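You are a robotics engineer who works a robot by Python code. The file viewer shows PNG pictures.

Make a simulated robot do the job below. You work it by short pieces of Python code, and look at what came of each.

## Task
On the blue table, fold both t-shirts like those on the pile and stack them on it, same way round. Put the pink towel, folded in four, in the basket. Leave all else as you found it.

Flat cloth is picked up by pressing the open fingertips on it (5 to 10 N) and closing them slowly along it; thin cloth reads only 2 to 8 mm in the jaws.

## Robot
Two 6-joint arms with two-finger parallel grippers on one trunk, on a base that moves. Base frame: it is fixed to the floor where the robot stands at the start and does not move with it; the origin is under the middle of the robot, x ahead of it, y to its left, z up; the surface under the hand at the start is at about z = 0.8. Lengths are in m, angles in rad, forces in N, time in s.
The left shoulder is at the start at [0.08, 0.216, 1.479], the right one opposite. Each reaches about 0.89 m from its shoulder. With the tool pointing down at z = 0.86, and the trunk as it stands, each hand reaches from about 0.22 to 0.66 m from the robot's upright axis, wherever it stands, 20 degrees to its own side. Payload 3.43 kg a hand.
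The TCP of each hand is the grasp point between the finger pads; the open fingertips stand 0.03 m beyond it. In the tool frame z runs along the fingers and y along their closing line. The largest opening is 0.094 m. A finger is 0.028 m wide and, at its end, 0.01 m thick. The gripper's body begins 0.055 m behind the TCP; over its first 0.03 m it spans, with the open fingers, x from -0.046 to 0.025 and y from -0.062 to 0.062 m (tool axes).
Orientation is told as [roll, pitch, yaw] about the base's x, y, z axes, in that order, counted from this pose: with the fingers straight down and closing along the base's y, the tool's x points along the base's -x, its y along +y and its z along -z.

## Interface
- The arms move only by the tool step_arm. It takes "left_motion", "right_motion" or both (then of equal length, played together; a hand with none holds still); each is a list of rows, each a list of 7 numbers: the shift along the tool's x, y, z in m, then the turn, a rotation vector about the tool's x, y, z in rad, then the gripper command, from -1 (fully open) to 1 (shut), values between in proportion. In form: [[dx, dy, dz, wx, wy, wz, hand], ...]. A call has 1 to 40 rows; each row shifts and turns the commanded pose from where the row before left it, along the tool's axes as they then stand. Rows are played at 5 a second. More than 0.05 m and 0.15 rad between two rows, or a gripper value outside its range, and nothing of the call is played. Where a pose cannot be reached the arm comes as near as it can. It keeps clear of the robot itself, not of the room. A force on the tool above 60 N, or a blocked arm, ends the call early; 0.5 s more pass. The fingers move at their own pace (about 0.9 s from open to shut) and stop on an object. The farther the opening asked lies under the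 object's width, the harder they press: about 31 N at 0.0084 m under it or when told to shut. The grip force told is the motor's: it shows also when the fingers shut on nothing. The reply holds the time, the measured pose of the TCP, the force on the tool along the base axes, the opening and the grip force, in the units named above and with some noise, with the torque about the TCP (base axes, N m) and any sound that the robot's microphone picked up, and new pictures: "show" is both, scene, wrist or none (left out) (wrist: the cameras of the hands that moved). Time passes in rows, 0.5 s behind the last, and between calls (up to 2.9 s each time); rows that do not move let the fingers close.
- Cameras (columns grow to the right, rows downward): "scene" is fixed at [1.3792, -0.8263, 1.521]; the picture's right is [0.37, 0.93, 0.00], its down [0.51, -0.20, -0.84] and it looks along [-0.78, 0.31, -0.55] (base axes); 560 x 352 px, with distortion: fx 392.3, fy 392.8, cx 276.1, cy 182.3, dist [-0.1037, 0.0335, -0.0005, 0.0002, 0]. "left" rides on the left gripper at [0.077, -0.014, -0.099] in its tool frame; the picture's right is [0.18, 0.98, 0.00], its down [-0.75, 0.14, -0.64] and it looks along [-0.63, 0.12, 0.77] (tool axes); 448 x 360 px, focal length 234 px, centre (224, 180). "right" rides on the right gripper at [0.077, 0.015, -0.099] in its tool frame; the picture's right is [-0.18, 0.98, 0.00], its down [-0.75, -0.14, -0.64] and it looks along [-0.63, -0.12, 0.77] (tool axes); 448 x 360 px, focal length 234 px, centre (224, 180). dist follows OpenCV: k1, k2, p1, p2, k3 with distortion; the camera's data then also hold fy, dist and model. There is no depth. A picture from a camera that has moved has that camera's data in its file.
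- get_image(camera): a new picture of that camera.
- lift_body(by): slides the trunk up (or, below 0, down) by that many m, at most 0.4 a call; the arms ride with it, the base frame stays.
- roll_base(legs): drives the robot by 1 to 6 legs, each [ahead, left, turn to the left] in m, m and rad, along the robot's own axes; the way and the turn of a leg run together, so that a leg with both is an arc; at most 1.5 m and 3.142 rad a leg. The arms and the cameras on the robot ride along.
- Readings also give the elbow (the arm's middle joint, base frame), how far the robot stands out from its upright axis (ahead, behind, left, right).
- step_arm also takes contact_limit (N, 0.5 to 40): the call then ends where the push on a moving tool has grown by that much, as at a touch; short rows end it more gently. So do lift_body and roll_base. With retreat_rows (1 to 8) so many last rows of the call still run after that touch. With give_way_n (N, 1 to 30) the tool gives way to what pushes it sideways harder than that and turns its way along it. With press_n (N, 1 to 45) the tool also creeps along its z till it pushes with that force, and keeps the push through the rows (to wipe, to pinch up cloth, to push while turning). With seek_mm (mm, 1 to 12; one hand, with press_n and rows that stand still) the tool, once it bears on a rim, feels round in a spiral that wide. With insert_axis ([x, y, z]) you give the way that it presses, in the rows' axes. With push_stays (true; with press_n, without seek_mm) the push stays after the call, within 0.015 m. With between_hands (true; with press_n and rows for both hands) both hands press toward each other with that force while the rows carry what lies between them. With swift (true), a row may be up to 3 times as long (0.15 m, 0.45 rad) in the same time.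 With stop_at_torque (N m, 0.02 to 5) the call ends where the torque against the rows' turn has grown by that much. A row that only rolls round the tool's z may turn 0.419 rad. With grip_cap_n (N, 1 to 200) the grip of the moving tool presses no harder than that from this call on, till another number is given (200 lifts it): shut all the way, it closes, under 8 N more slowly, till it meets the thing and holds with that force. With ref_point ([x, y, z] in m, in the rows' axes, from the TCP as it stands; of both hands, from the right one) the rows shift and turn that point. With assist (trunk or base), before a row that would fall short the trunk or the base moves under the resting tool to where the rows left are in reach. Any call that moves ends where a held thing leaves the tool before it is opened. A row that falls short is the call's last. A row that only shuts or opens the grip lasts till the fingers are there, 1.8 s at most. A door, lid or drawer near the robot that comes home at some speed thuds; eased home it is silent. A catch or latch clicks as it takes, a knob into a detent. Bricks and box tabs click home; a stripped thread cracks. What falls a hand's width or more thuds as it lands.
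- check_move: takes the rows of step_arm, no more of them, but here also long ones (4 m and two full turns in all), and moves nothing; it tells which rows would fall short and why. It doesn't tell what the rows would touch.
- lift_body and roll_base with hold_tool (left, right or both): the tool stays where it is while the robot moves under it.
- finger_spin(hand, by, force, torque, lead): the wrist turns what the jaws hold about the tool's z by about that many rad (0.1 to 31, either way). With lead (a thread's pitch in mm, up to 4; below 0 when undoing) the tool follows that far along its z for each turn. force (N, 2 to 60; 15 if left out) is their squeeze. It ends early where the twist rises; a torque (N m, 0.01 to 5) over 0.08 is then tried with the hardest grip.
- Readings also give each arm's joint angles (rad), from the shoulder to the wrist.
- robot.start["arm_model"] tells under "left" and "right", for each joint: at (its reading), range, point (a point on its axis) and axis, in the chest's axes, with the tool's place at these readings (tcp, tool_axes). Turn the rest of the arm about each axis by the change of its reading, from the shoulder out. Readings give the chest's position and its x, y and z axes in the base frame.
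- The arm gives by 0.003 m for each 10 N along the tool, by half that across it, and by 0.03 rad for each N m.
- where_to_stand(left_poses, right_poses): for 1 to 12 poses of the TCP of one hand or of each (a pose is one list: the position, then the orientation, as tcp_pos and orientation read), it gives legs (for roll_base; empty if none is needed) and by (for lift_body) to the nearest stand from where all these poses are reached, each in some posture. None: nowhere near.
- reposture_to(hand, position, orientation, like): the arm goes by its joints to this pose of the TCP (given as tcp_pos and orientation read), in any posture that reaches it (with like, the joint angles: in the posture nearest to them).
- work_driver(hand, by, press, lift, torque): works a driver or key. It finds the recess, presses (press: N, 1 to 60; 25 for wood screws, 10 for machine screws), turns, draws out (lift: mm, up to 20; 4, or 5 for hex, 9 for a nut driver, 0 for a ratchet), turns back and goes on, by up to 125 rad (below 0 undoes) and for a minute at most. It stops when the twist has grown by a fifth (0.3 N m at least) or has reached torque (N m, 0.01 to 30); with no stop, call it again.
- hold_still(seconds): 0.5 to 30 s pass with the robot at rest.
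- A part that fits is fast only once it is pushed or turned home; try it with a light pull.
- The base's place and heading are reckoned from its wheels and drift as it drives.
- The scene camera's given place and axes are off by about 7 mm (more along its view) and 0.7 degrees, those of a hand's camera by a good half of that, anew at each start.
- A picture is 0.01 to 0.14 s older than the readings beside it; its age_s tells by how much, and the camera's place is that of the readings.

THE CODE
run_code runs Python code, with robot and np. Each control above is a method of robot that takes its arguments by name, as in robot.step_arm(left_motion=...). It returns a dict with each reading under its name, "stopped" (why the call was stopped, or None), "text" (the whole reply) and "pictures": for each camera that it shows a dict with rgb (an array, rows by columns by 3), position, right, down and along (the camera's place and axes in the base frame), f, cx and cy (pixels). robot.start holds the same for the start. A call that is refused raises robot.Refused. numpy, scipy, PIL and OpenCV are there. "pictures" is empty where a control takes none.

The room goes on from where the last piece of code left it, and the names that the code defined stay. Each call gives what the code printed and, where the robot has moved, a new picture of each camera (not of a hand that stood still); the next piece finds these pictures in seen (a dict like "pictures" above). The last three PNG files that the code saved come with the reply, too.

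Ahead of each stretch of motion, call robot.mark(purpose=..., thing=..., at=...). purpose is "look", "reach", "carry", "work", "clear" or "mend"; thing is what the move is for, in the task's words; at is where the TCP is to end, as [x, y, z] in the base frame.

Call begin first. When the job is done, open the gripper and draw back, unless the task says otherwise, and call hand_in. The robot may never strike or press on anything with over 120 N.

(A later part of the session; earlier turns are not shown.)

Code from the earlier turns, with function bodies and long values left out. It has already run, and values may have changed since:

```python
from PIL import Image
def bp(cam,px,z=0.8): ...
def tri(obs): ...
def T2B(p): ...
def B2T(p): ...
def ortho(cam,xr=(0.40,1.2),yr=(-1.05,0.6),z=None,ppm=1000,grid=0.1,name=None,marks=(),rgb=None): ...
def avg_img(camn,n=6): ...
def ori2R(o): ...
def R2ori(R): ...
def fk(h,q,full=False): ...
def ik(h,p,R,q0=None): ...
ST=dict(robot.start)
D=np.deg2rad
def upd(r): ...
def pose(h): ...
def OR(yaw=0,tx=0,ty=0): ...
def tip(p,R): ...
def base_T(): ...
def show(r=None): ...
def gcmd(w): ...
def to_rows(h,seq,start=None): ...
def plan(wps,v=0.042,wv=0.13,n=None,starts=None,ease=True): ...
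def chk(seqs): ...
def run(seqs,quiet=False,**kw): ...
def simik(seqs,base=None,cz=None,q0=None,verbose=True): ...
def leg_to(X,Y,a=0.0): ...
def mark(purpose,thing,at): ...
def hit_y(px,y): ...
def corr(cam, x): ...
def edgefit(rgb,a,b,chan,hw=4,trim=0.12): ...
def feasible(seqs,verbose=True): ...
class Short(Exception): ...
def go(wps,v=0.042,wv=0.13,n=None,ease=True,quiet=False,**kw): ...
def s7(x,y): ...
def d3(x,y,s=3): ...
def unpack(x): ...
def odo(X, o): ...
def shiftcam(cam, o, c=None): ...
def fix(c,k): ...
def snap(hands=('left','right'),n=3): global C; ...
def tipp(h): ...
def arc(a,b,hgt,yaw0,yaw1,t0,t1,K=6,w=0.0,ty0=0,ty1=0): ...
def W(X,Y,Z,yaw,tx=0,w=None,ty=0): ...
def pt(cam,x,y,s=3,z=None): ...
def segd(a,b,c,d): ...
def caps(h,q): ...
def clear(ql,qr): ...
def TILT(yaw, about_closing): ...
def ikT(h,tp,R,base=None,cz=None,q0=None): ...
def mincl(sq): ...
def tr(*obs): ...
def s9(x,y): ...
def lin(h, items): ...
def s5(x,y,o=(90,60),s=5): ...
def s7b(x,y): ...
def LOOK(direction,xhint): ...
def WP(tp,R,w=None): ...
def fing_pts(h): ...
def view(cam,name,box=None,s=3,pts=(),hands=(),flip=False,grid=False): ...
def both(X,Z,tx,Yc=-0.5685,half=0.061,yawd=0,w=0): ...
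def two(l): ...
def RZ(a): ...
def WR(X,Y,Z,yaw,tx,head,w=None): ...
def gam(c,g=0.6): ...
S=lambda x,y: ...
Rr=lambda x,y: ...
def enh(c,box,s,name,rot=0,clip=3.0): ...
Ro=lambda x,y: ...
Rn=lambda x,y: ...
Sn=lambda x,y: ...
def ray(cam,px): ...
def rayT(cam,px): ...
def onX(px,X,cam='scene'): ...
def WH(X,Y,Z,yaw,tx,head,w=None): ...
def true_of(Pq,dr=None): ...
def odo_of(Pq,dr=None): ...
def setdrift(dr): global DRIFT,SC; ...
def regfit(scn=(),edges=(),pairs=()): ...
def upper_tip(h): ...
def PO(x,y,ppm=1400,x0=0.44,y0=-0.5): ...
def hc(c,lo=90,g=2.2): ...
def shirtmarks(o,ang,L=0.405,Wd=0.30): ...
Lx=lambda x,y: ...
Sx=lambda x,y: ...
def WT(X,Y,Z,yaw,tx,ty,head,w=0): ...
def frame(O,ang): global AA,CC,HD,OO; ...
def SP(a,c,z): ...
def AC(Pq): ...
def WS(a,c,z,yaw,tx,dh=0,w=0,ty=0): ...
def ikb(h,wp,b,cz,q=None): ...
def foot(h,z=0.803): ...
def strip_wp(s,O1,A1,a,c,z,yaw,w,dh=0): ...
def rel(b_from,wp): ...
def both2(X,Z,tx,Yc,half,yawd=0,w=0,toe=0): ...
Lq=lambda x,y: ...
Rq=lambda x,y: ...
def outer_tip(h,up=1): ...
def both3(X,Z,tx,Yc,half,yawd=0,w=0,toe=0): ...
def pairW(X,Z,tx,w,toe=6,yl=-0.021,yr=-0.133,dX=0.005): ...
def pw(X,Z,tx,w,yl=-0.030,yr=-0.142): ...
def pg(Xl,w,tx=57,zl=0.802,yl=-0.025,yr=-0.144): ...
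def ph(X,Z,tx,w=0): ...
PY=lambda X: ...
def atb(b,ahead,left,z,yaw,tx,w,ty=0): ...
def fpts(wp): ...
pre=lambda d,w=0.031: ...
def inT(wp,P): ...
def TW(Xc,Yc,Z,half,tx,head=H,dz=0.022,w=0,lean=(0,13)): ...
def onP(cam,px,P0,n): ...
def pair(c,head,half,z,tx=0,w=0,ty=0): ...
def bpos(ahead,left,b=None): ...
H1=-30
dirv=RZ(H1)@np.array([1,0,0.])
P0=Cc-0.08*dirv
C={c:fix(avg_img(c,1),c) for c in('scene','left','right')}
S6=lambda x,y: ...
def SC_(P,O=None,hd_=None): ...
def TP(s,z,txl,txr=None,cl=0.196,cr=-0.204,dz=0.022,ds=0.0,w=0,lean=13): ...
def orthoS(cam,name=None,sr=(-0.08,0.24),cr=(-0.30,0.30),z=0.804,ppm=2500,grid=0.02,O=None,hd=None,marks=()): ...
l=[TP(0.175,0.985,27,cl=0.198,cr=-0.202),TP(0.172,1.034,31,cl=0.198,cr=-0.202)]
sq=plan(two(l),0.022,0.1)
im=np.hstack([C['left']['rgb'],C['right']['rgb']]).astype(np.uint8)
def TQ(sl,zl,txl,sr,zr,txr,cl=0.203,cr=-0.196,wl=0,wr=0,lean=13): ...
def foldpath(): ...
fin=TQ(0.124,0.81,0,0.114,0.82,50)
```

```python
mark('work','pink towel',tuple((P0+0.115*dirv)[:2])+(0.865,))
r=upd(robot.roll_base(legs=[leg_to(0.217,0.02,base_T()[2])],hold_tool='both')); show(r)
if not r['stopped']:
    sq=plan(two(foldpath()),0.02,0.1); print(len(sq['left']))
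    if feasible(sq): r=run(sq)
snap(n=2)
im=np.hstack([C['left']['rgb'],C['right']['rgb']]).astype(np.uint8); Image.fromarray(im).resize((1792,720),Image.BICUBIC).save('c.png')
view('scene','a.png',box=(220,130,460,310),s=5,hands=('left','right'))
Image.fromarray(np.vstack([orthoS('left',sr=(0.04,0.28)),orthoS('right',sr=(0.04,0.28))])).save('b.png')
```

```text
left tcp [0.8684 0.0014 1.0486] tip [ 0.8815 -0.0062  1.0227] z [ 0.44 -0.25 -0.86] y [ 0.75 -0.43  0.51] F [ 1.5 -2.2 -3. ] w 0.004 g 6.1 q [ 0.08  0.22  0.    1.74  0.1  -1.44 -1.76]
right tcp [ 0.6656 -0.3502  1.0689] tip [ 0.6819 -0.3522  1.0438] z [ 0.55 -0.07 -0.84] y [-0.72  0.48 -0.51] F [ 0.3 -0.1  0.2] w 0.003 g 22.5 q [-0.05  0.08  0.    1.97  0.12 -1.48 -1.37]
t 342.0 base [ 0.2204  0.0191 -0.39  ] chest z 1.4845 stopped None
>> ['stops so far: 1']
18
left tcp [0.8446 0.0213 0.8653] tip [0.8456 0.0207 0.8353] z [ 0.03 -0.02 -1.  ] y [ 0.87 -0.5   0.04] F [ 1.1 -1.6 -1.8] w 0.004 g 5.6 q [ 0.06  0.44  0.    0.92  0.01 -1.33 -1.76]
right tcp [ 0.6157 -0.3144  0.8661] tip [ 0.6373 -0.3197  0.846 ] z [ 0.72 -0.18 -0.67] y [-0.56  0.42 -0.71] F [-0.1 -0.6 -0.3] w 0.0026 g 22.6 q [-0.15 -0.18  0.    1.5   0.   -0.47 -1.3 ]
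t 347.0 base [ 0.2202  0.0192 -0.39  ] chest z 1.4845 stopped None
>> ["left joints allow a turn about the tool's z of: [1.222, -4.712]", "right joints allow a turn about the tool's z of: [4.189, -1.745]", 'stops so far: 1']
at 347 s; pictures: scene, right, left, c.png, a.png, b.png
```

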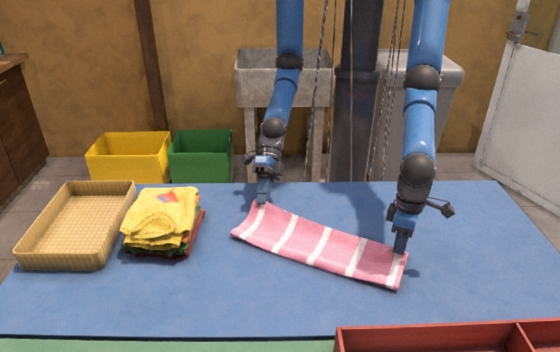

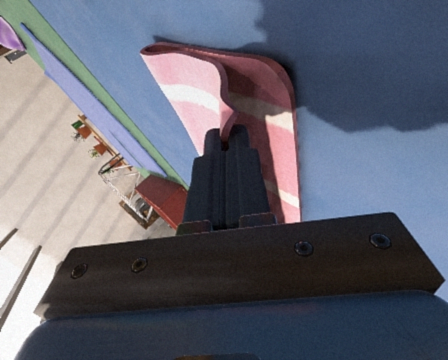

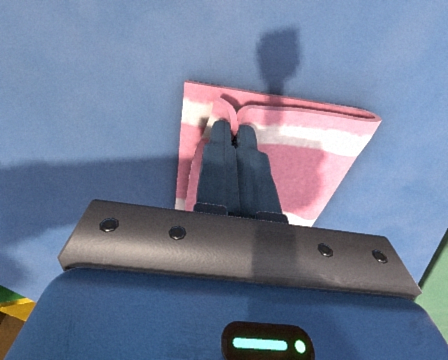

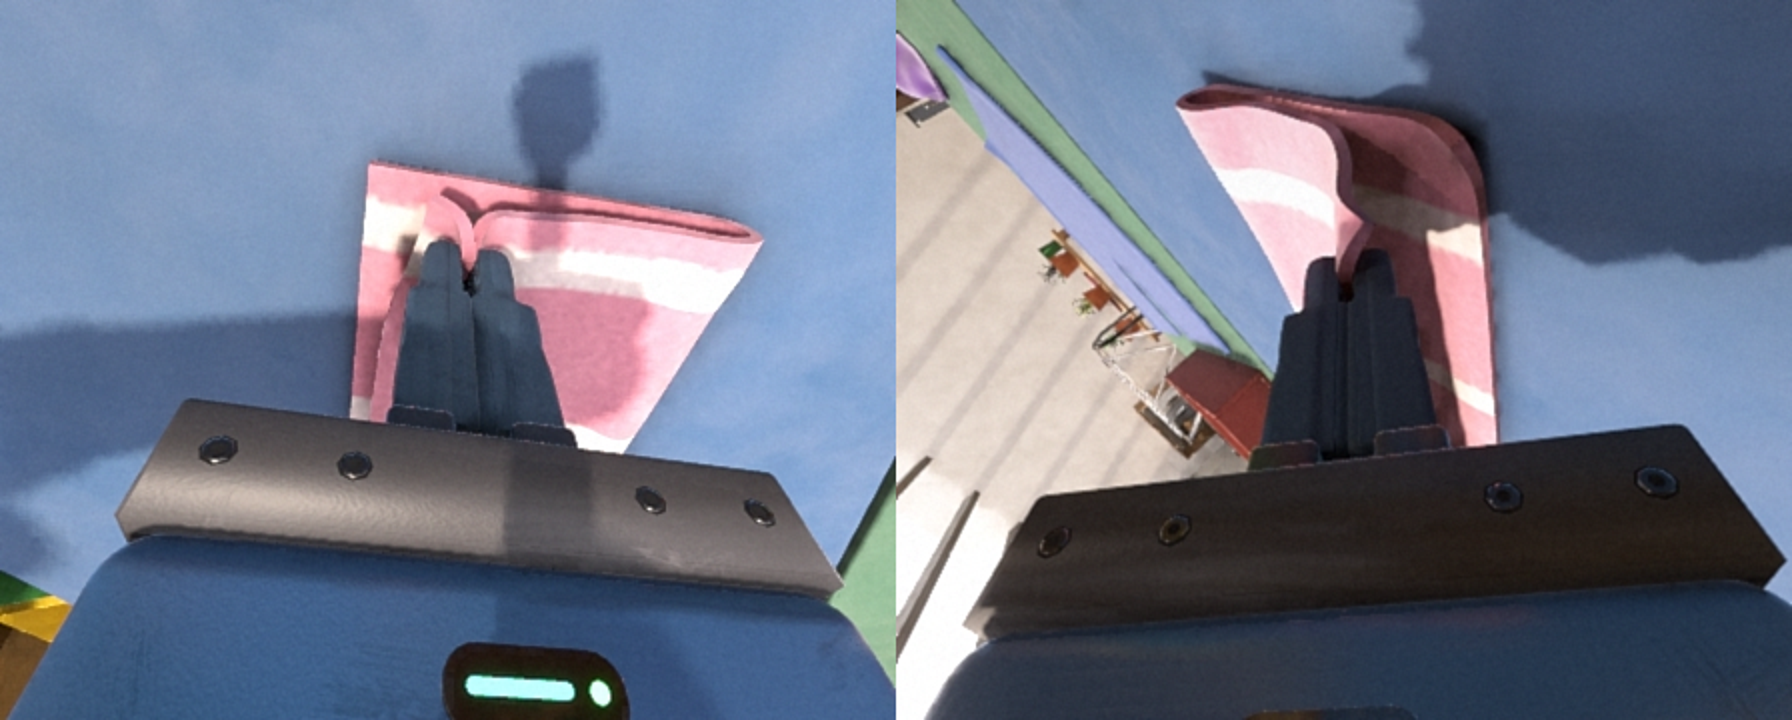

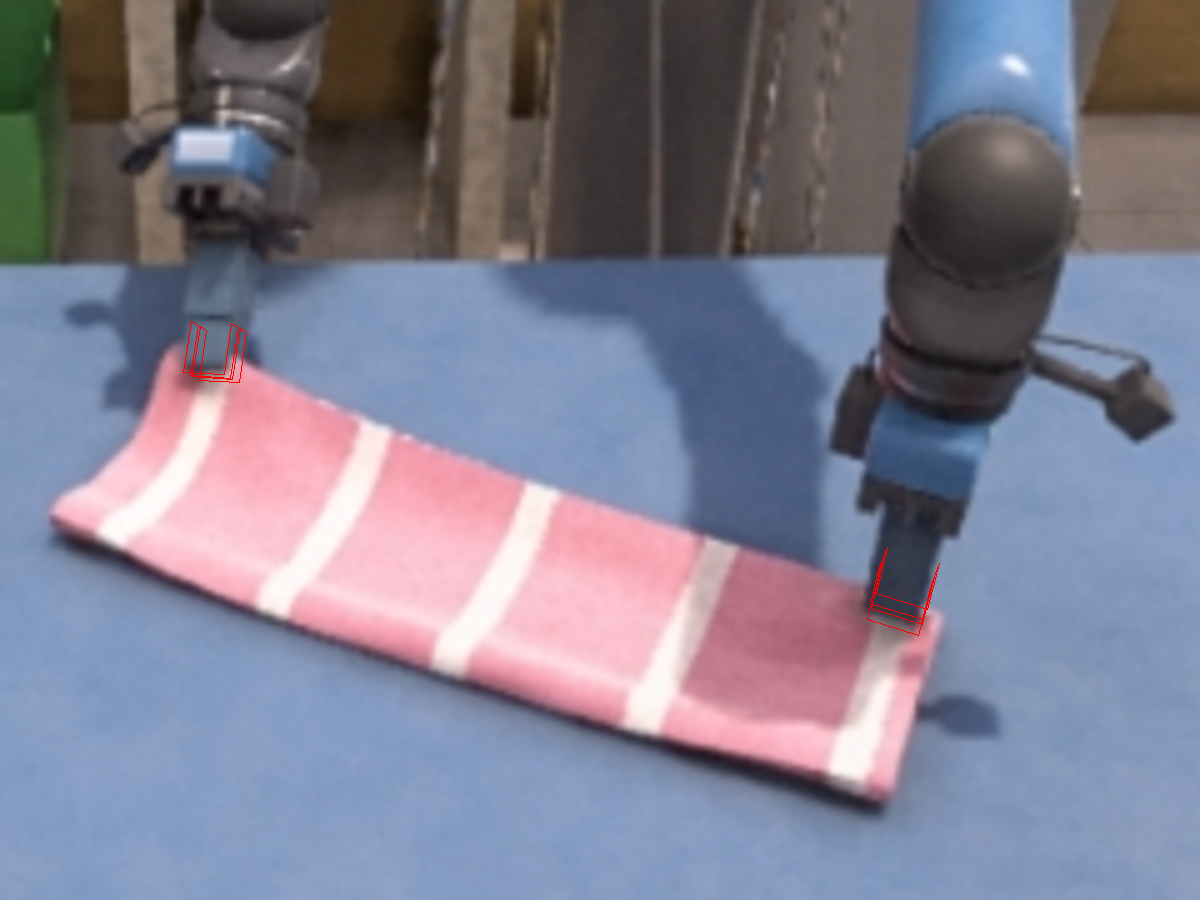

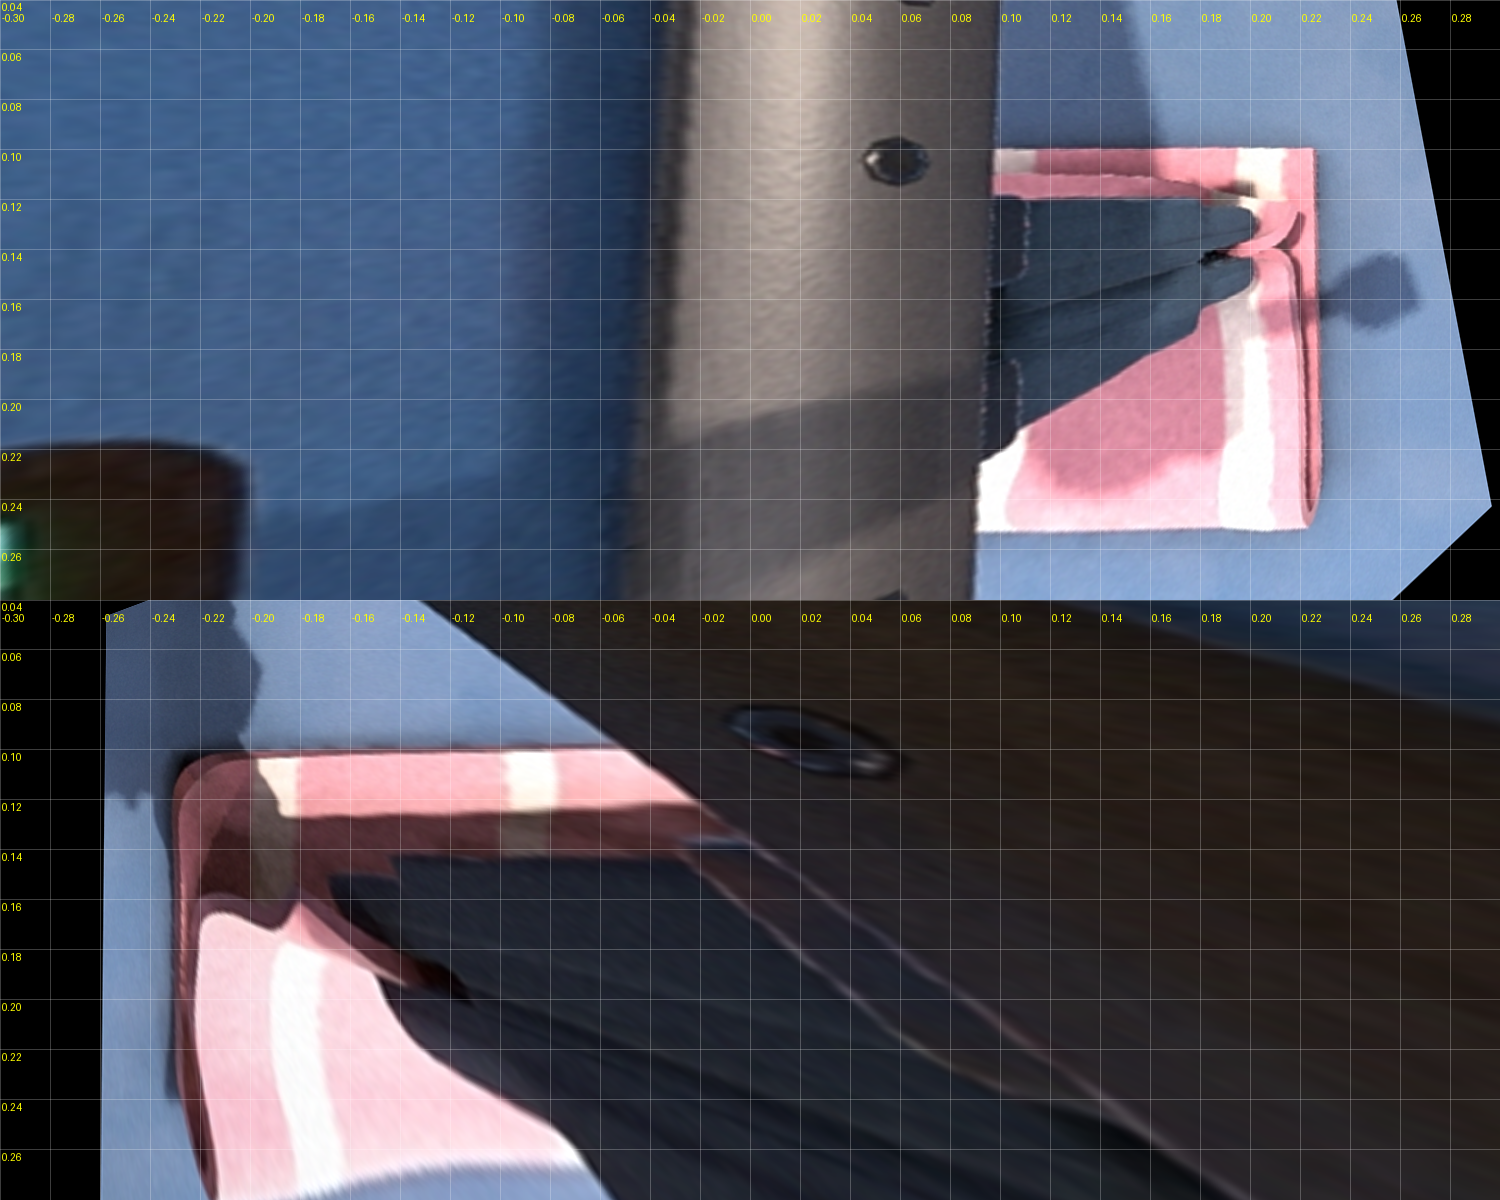

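```python
C['right']=fix(avg_img('right',8),'right')
enh(C['right'],(130,25,320,170),7,'a.png',clip=2.5)
view(hc(C['right'],g=0.6),'b.png',box=(210,30,320,130),s=10)
```

```text
at 347 s; pictures: a.png, b.png
```

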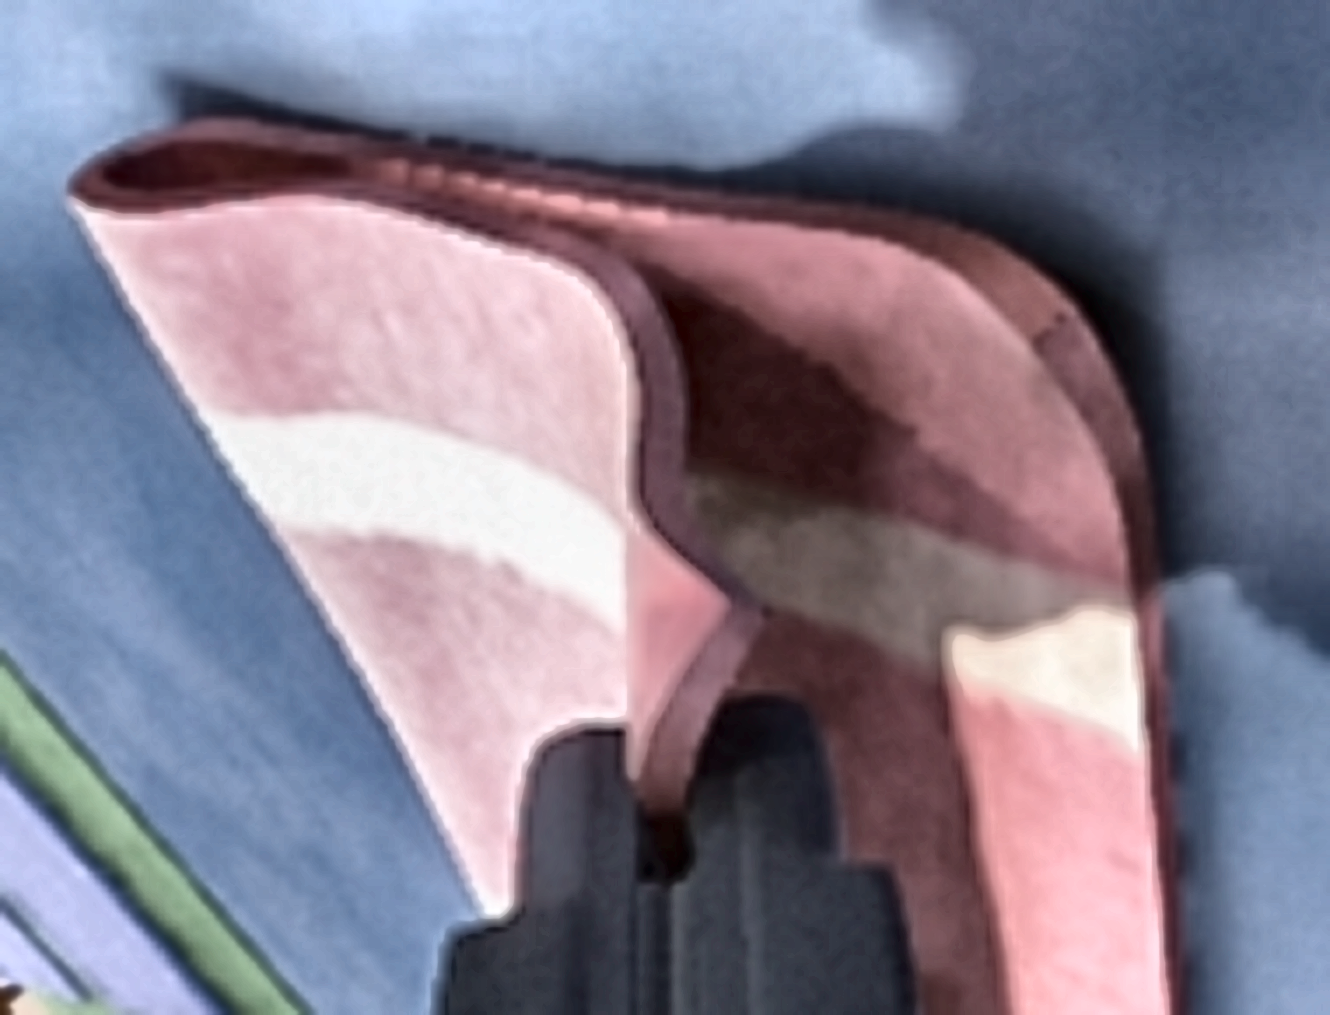

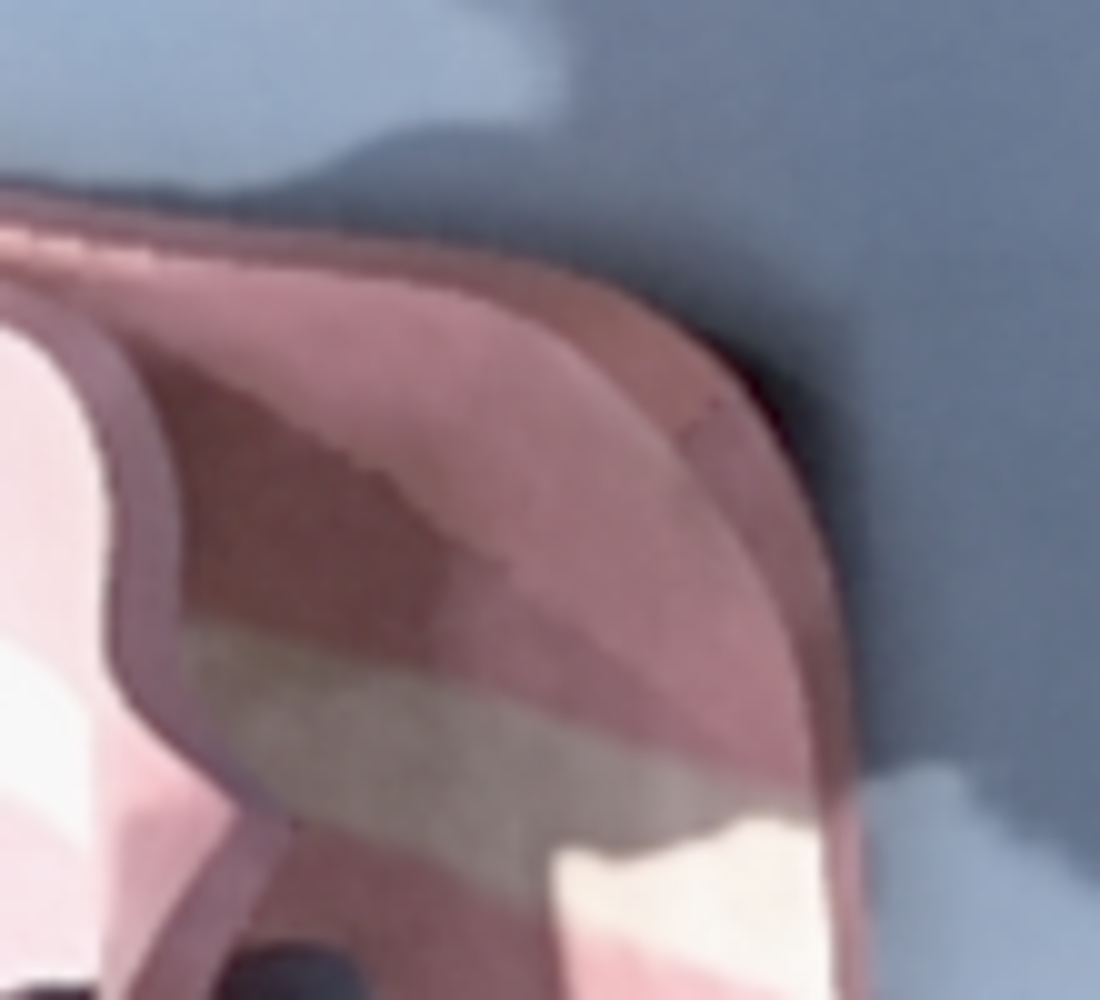

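```python
a=plan(two([TQ(0.133,0.8095,0,0.1145,0.821,50,0.204,-0.197)]),n=3)
rel_=[TQ(0.133-0.013*b,0.8092,0,0.1145-0.002*b,0.821+0.002*b,50,0.204,-0.197,wl=wl,wr=wr) for b,wl,wr in [(0,0.012,0.008),(0.15,0.018,0.013),(0.4,0.025,0.014),(0.7,0.031,0.014),(0.92,0.036,0.014),(1,0.036,0.014),(1,0.036,0.014)]]
st={'left':rel_[-1][0],'right':rel_[-1][1]}
c_=plan(two([TQ(0.12,0.83,0,0.092,0.832,50,0.204,-0.2,wl=0.036,wr=0.014),TQ(0.12,0.87,3,0.078,0.865,44,0.20,-0.2,wl=0.04,wr=0.025),TQ(0.125,0.93,10,0.10,0.93,26,0.17,-0.17,wl=0.05,wr=0.05,lean=6)]),0.022,0.12,starts=st)
sq={h:a[h]+[x[i] for x in rel_]+c_[h] for i,h in enumerate(('left','right'))}
print(len(sq['left']))
mark('clear','pink towel',tuple((P0+0.11*dirv)[:2])+(0.96,))
if feasible(sq): r=run(sq)
snap(n=3)
im=np.hstack([C['left']['rgb'],C['right']['rgb']]).astype(np.uint8); Image.fromarray(im).resize((1792,720),Image.BICUBIC).save('c.png')
view('scene','a.png',box=(220,130,460,310),s=5)
Image.fromarray(np.vstack([orthoS('left',sr=(0.06,0.28),z=0.808),orthoS('right',sr=(0.06,0.28),z=0.808),orthoS('scene',sr=(0.06,0.28),z=0.808)])).save('b.png')
```

```text
19
left tcp [ 0.8185 -0.0035  0.9597] tip [ 0.823  -0.0058  0.9301] z [ 0.15 -0.08 -0.99] y [ 0.85 -0.49  0.17] F [ 1.4 -1.  -3.9] w 0.0495 g 0.1 q [-0.    0.26  0.    1.48  0.01 -1.57 -1.7 ]
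right tcp [ 0.6198 -0.2836  0.9572] tip [ 0.6326 -0.2877  0.9304] z [ 0.43 -0.14 -0.89] y [-0.77  0.47 -0.44] F [-0.2  0.3 -1.2] w 0.0485 g 0.1 q [-0.26 -0.08  0.    1.83 -0.08 -1.29 -1.18]
t 351.8 base [ 0.2202  0.0192 -0.39  ] chest z 1.4845 stopped None
>> ["left joints allow a turn about the tool's z of: [1.222, -4.712]", "right joints allow a turn about the tool's z of: [4.189, -1.745]", 'stops so far: 1']
at 352 s; pictures: scene, right, left, c.png, a.png, b.png
```

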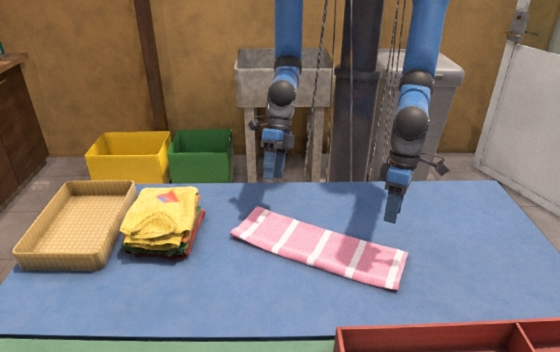

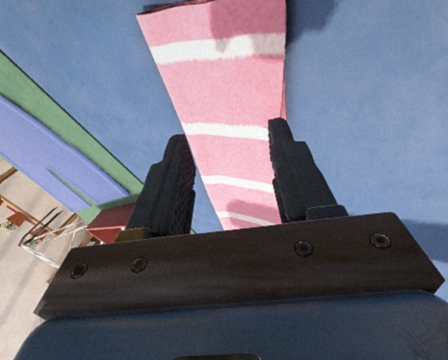

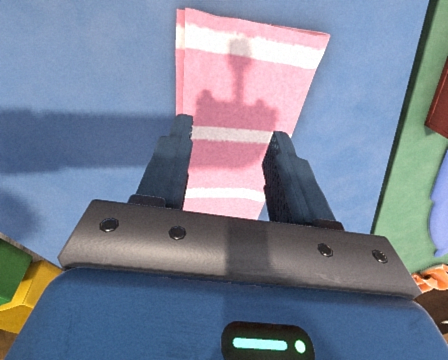

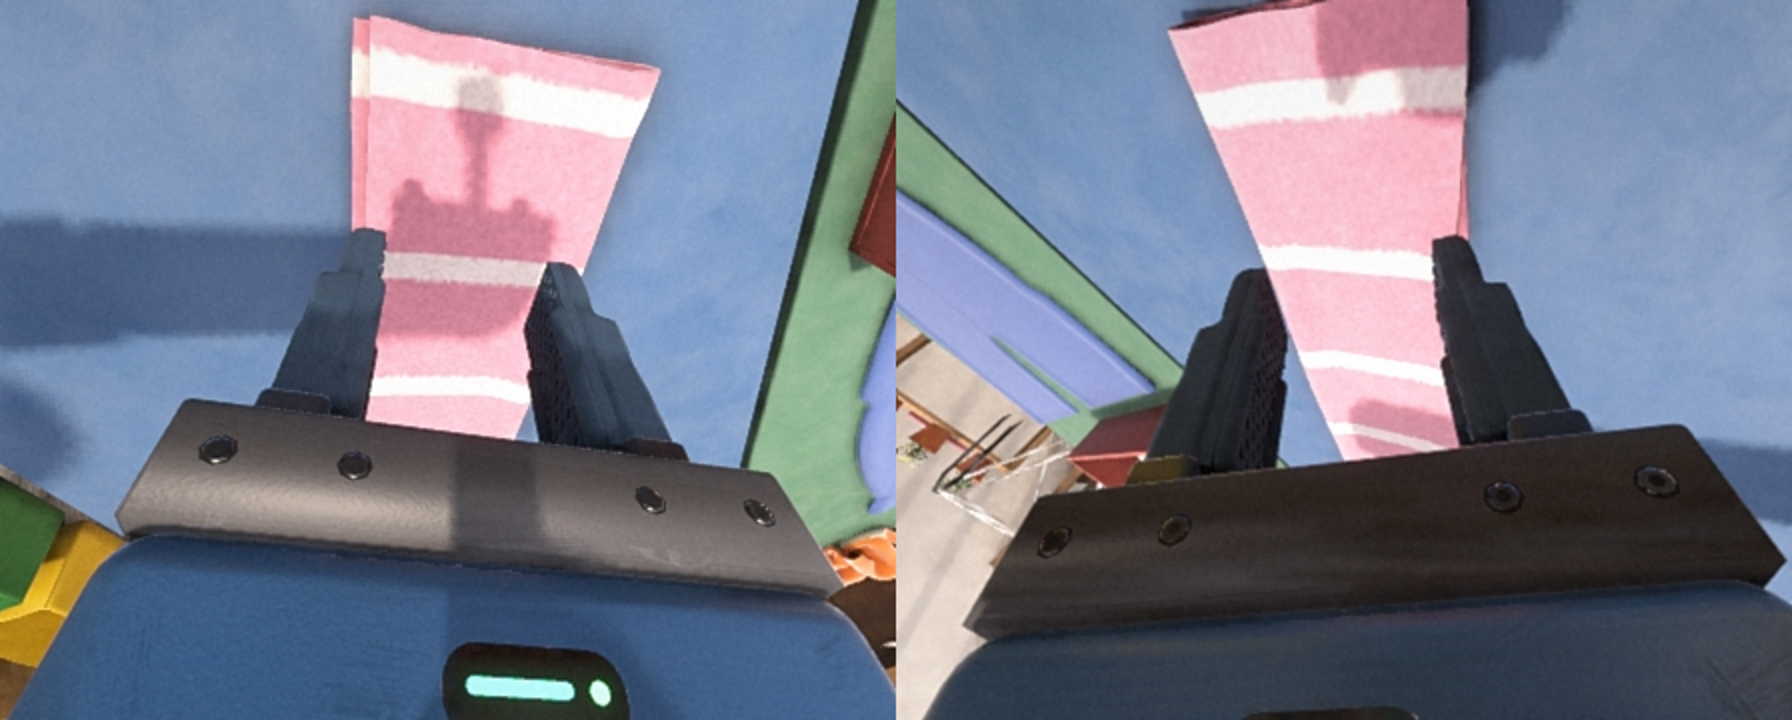

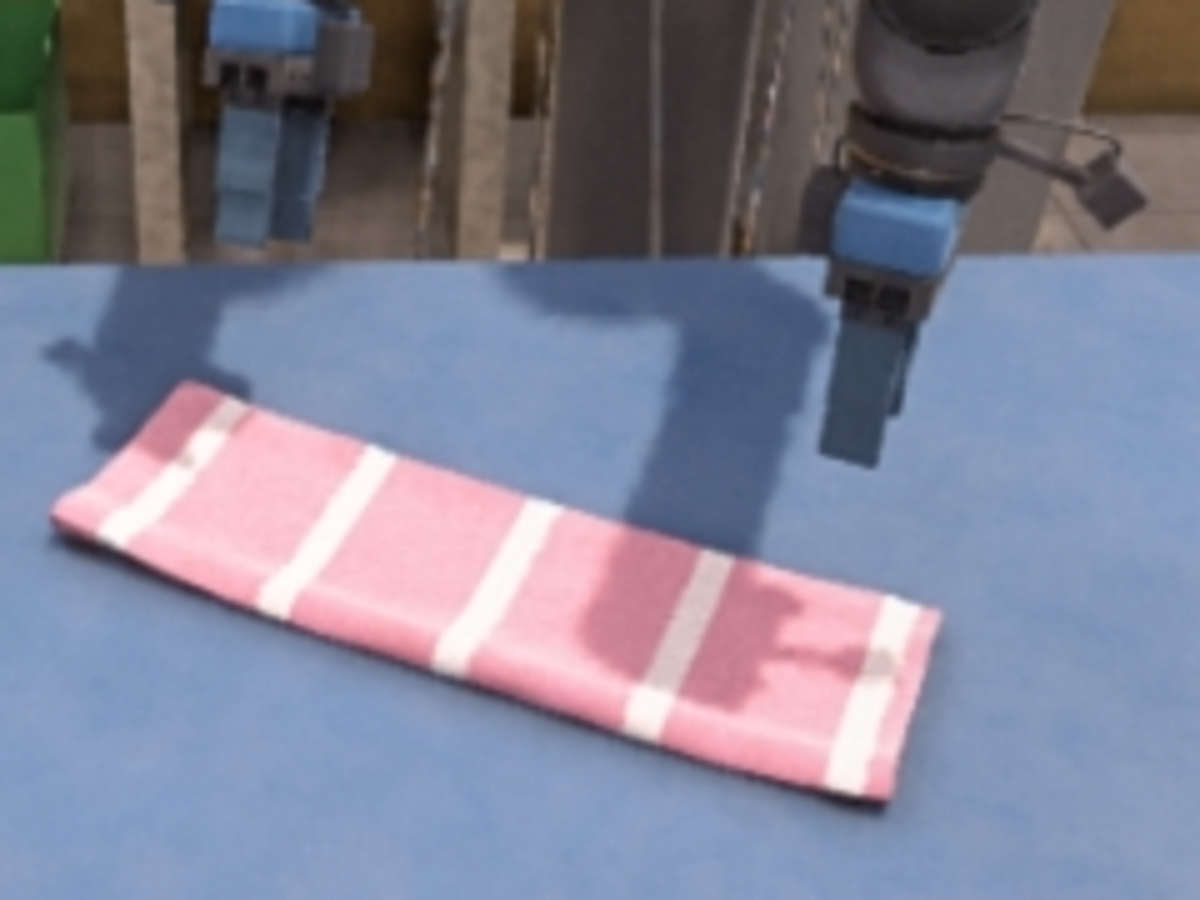

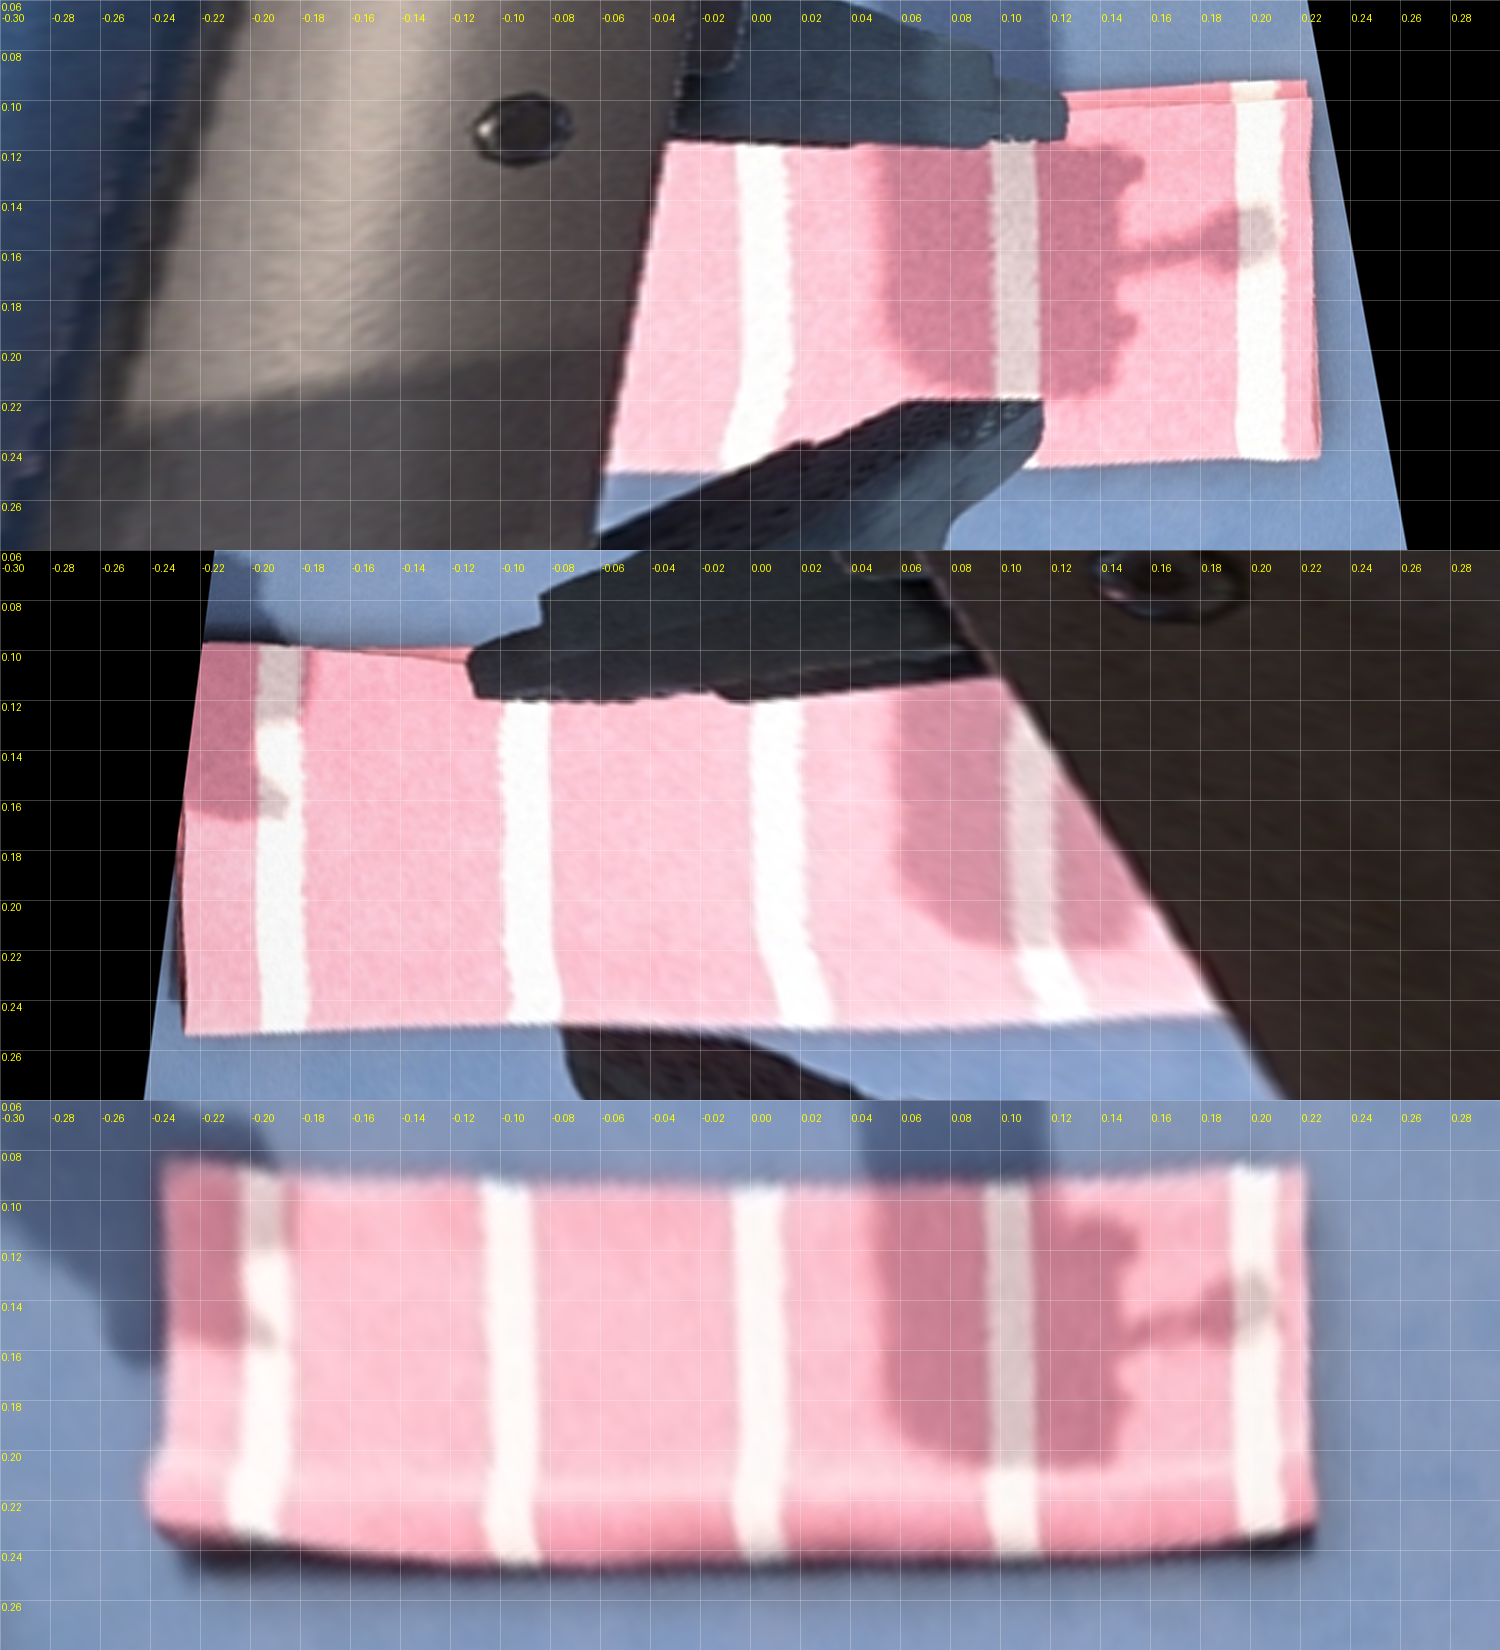

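```python
M=np.r_[P0[:2],0]+RZ(H1)@[0.174,-0.0015,0]; print(M, true_of(M)); H2=60
for hb2 in (12,18,24):
  for bx in (0.26,0.28):
    for left in (0.0,0.05):
      ahead=(M[0]-bx+left*np.sin(D(hb2)))/np.cos(D(hb2)); bb=M-RZ(hb2)@[ahead,left,0]; b2=(bb[0],bb[1],D(hb2)); out=[]
      for cz in (1.39,1.42,1.45):
        wl,wr=pair(M,H2,0.059,0.803,0,0.056)
        ql,e1=ikb('left',wl,b2,cz); qr,e2=ikb('right',wr,b2,cz)
        out.append('e%.3f c%.3f q3 %.2f q6 %.2f'%(max(e1,e2),clear(ql,qr)[0],qr[3],qr[6]))
      print(hb2,np.round(bb[:2],3),round(ahead,3),left,out)
```

```text
[ 0.78065639 -0.17829904  0.        ] [ 0.79458053 -0.15268499  0.        ]
12 [ 0.26  -0.289] 0.532 0.0 ['e0.000 c0.014 q3 0.99 q6 -2.07', 'e0.000 c0.014 q3 0.84 q6 -2.07', 'e0.000 c0.015 q3 0.64 q6 -2.07']
12 [ 0.26 -0.34] 0.543 0.05 ['e0.000 c0.018 q3 0.78 q6 -1.99', 'e0.000 c0.019 q3 0.56 q6 -1.99', 'e0.006 c0.020 q3 0.22 q6 -1.99']
12 [ 0.28  -0.285] 0.512 0.0 ['e0.000 c0.015 q3 1.11 q6 -2.05', 'e0.000 c0.015 q3 0.98 q6 -2.05', 'e0.000 c0.015 q3 0.82 q6 -2.05']
12 [ 0.28  -0.336] 0.522 0.05 ['e0.000 c0.019 q3 0.93 q6 -1.97', 'e0.000 c0.019 q3 0.76 q6 -1.97', 'e0.000 c0.020 q3 0.51 q6 -1.97']
18 [ 0.26  -0.347] 0.547 0.0 ['e0.000 c0.019 q3 0.93 q6 -1.98', 'e0.000 c0.019 q3 0.77 q6 -1.98', 'e0.000 c0.020 q3 0.53 q6 -1.98']
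18 [ 0.26 -0.4 ] 0.564 0.05 ['e0.000 c0.022 q3 0.64 q6 -1.90', 'e0.001 c0.023 q3 0.22 q6 -1.90', 'e0.014 c0.023 q3 0.22 q6 -1.90']
18 [ 0.28  -0.341] 0.526 0.0 ['e0.000 c0.019 q3 1.06 q6 -1.96', 'e0.000 c0.019 q3 0.93 q6 -1.96', 'e0.000 c0.020 q3 0.75 q6 -1.96']
18 [ 0.28  -0.394] 0.543 0.05 ['e0.000 c0.022 q3 0.83 q6 -1.89', 'e0.000 c0.023 q3 0.64 q6 -1.89', 'e0.002 c0.024 q3 0.22 q6 -1.89']
24 [ 0.26 -0.41] 0.57 0.0 ['e0.000 c0.022 q3 0.81 q6 -1.89', 'e0.000 c0.023 q3 0.61 q6 -1.89', 'e0.003 c0.024 q3 0.22 q6 -1.89']
24 [ 0.26  -0.465] 0.592 0.05 ['e0.002 c0.025 q3 0.22 q6 -1.82', 'e0.014 c0.025 q3 0.22 q6 -1.82', 'e0.027 c0.025 q3 0.22 q6 -1.82']
24 [ 0.28  -0.401] 0.548 0.0 ['e0.000 c0.023 q3 0.97 q6 -1.88', 'e0.000 c0.023 q3 0.82 q6 -1.88', 'e0.000 c0.023 q3 0.60 q6 -1.88']
24 [ 0.28  -0.456] 0.57 0.05 ['e0.000 c0.025 q3 0.64 q6 -1.81', 'e0.001 c0.025 q3 0.22 q6 -1.81', 'e0.014 c0.025 q3 0.22 q6 -1.81']
at 352 s; pictures: none, as the robot has not moved
```

```python
hb2=20; bb=M-RZ(hb2)@[0.55,0.005,0]; b2=(bb[0],bb[1],D(hb2)); print(b2); CZ=1.41
up=lambda wp,dz:(wp[0]+[0,0,dz],wp[1],wp[2])
dz=ST['chest position'][2]-CZ
def pairb(c,head,half,z,txb,hb,w=0):
    "pair at heading head, fingers leaned along the pair's own heading"
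    return pair(c,head,half,z,txb,w)
L2=[pair(M,H2,0.0595,0.86,0,0.056),pair(M,H2,0.0595,0.803,0,0.056),pair(M,H2,0.0595,0.90,0,0),pair(M,H2-5,0.0595,1.0,8,0),pair(M+RZ(hb2)@[0.02,0,0],H2-18,0.0595,1.07,22,0),pair(M+RZ(hb2)@[0.06,0,0],hb2,0.0595,1.135,38,0)]
sq=plan(two([tuple(up(rel(b2,w),dz) for w in p) for p in L2]),0.04,0.13); print(len(sq['left']),feasible(sq),mincl(sq)); simik(sq)
```

```text
(np.float64(0.26553554724011597), np.float64(-0.37110858003872393), np.float64(0.3490658503988659))
check: left hand would fall short: row 14, 15 (row 14: joint 5 at its end (1 is at the shoulder); short by 0.016 m and 0.017 rad; another posture of the arm reaches the last pose; with assist the robot looks for a place from which the rows are in reach)
22 False (np.float64(0.021110021893719966), 'fore2', 'fore2', 10)
left n 22 maxerr 0.0199 at 14 maxdq [0.08 0.03 0.13 0.08 0.14 0.19] qmin [-0.45  0.24  1.28 -0.33 -2.   -1.58] qmax [-0.06  0.43  2.03  0.   -1.59 -0.51]
right n 22 maxerr 0.0000 at 3 maxdq [0.03 0.1  0.18 0.08 0.15 0.1 ] qmin [-0.4  -0.03  0.85 -0.25 -1.95 -1.94] qmax [-0.26  0.58  2.01  0.05 -1.33 -1.24]
at 352 s; pictures: scene
```

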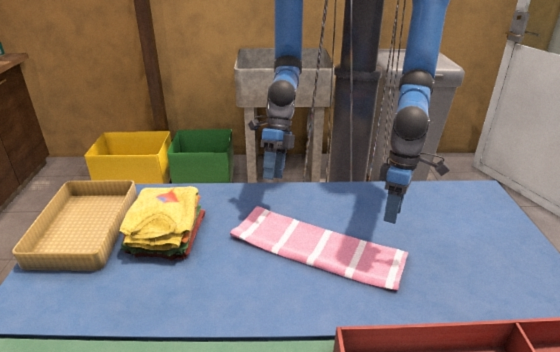

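```python
mark('reach','pink towel',(M[0],M[1],0.835))
r=upd(robot.roll_base(legs=[leg_to(*b2)])); show(r)
snap(n=3)
view('scene','a.png',box=(200,100,440,300),s=5,hands=('left','right'))
Image.fromarray(np.vstack([orthoS('left',sr=(0.06,0.28),z=0.808),orthoS('right',sr=(0.06,0.28),z=0.808)])).save('b.png')
im=np.hstack([C['left']['rgb'],C['right']['rgb']]).astype(np.uint8); Image.fromarray(im).resize((1792,720),Image.BICUBIC).save('c.png')
```

```text
left tcp [0.7136 0.0264 0.9598] tip [0.7185 0.0278 0.9302] z [ 0.16  0.04 -0.99] y [0.96 0.23 0.17] F [ 0.9  1.3 -2.3] w 0.0495 g 0.0 q [-0.    0.26  0.    1.48  0.02 -1.57 -1.7 ]
right tcp [ 0.7621 -0.3142  0.9568] tip [ 0.7742 -0.3083  0.93  ] z [ 0.4   0.2  -0.89] y [-0.88 -0.19 -0.44] F [0.8 0.4 0. ] w 0.0485 g 0.0 q [-0.26 -0.09  0.    1.83 -0.08 -1.29 -1.18]
t 354.9 base [ 0.2636 -0.3699  0.367 ] chest z 1.4845 stopped None
>> ['stops so far: 1']
at 355 s; pictures: scene, right, left, a.png, b.png, c.png
```

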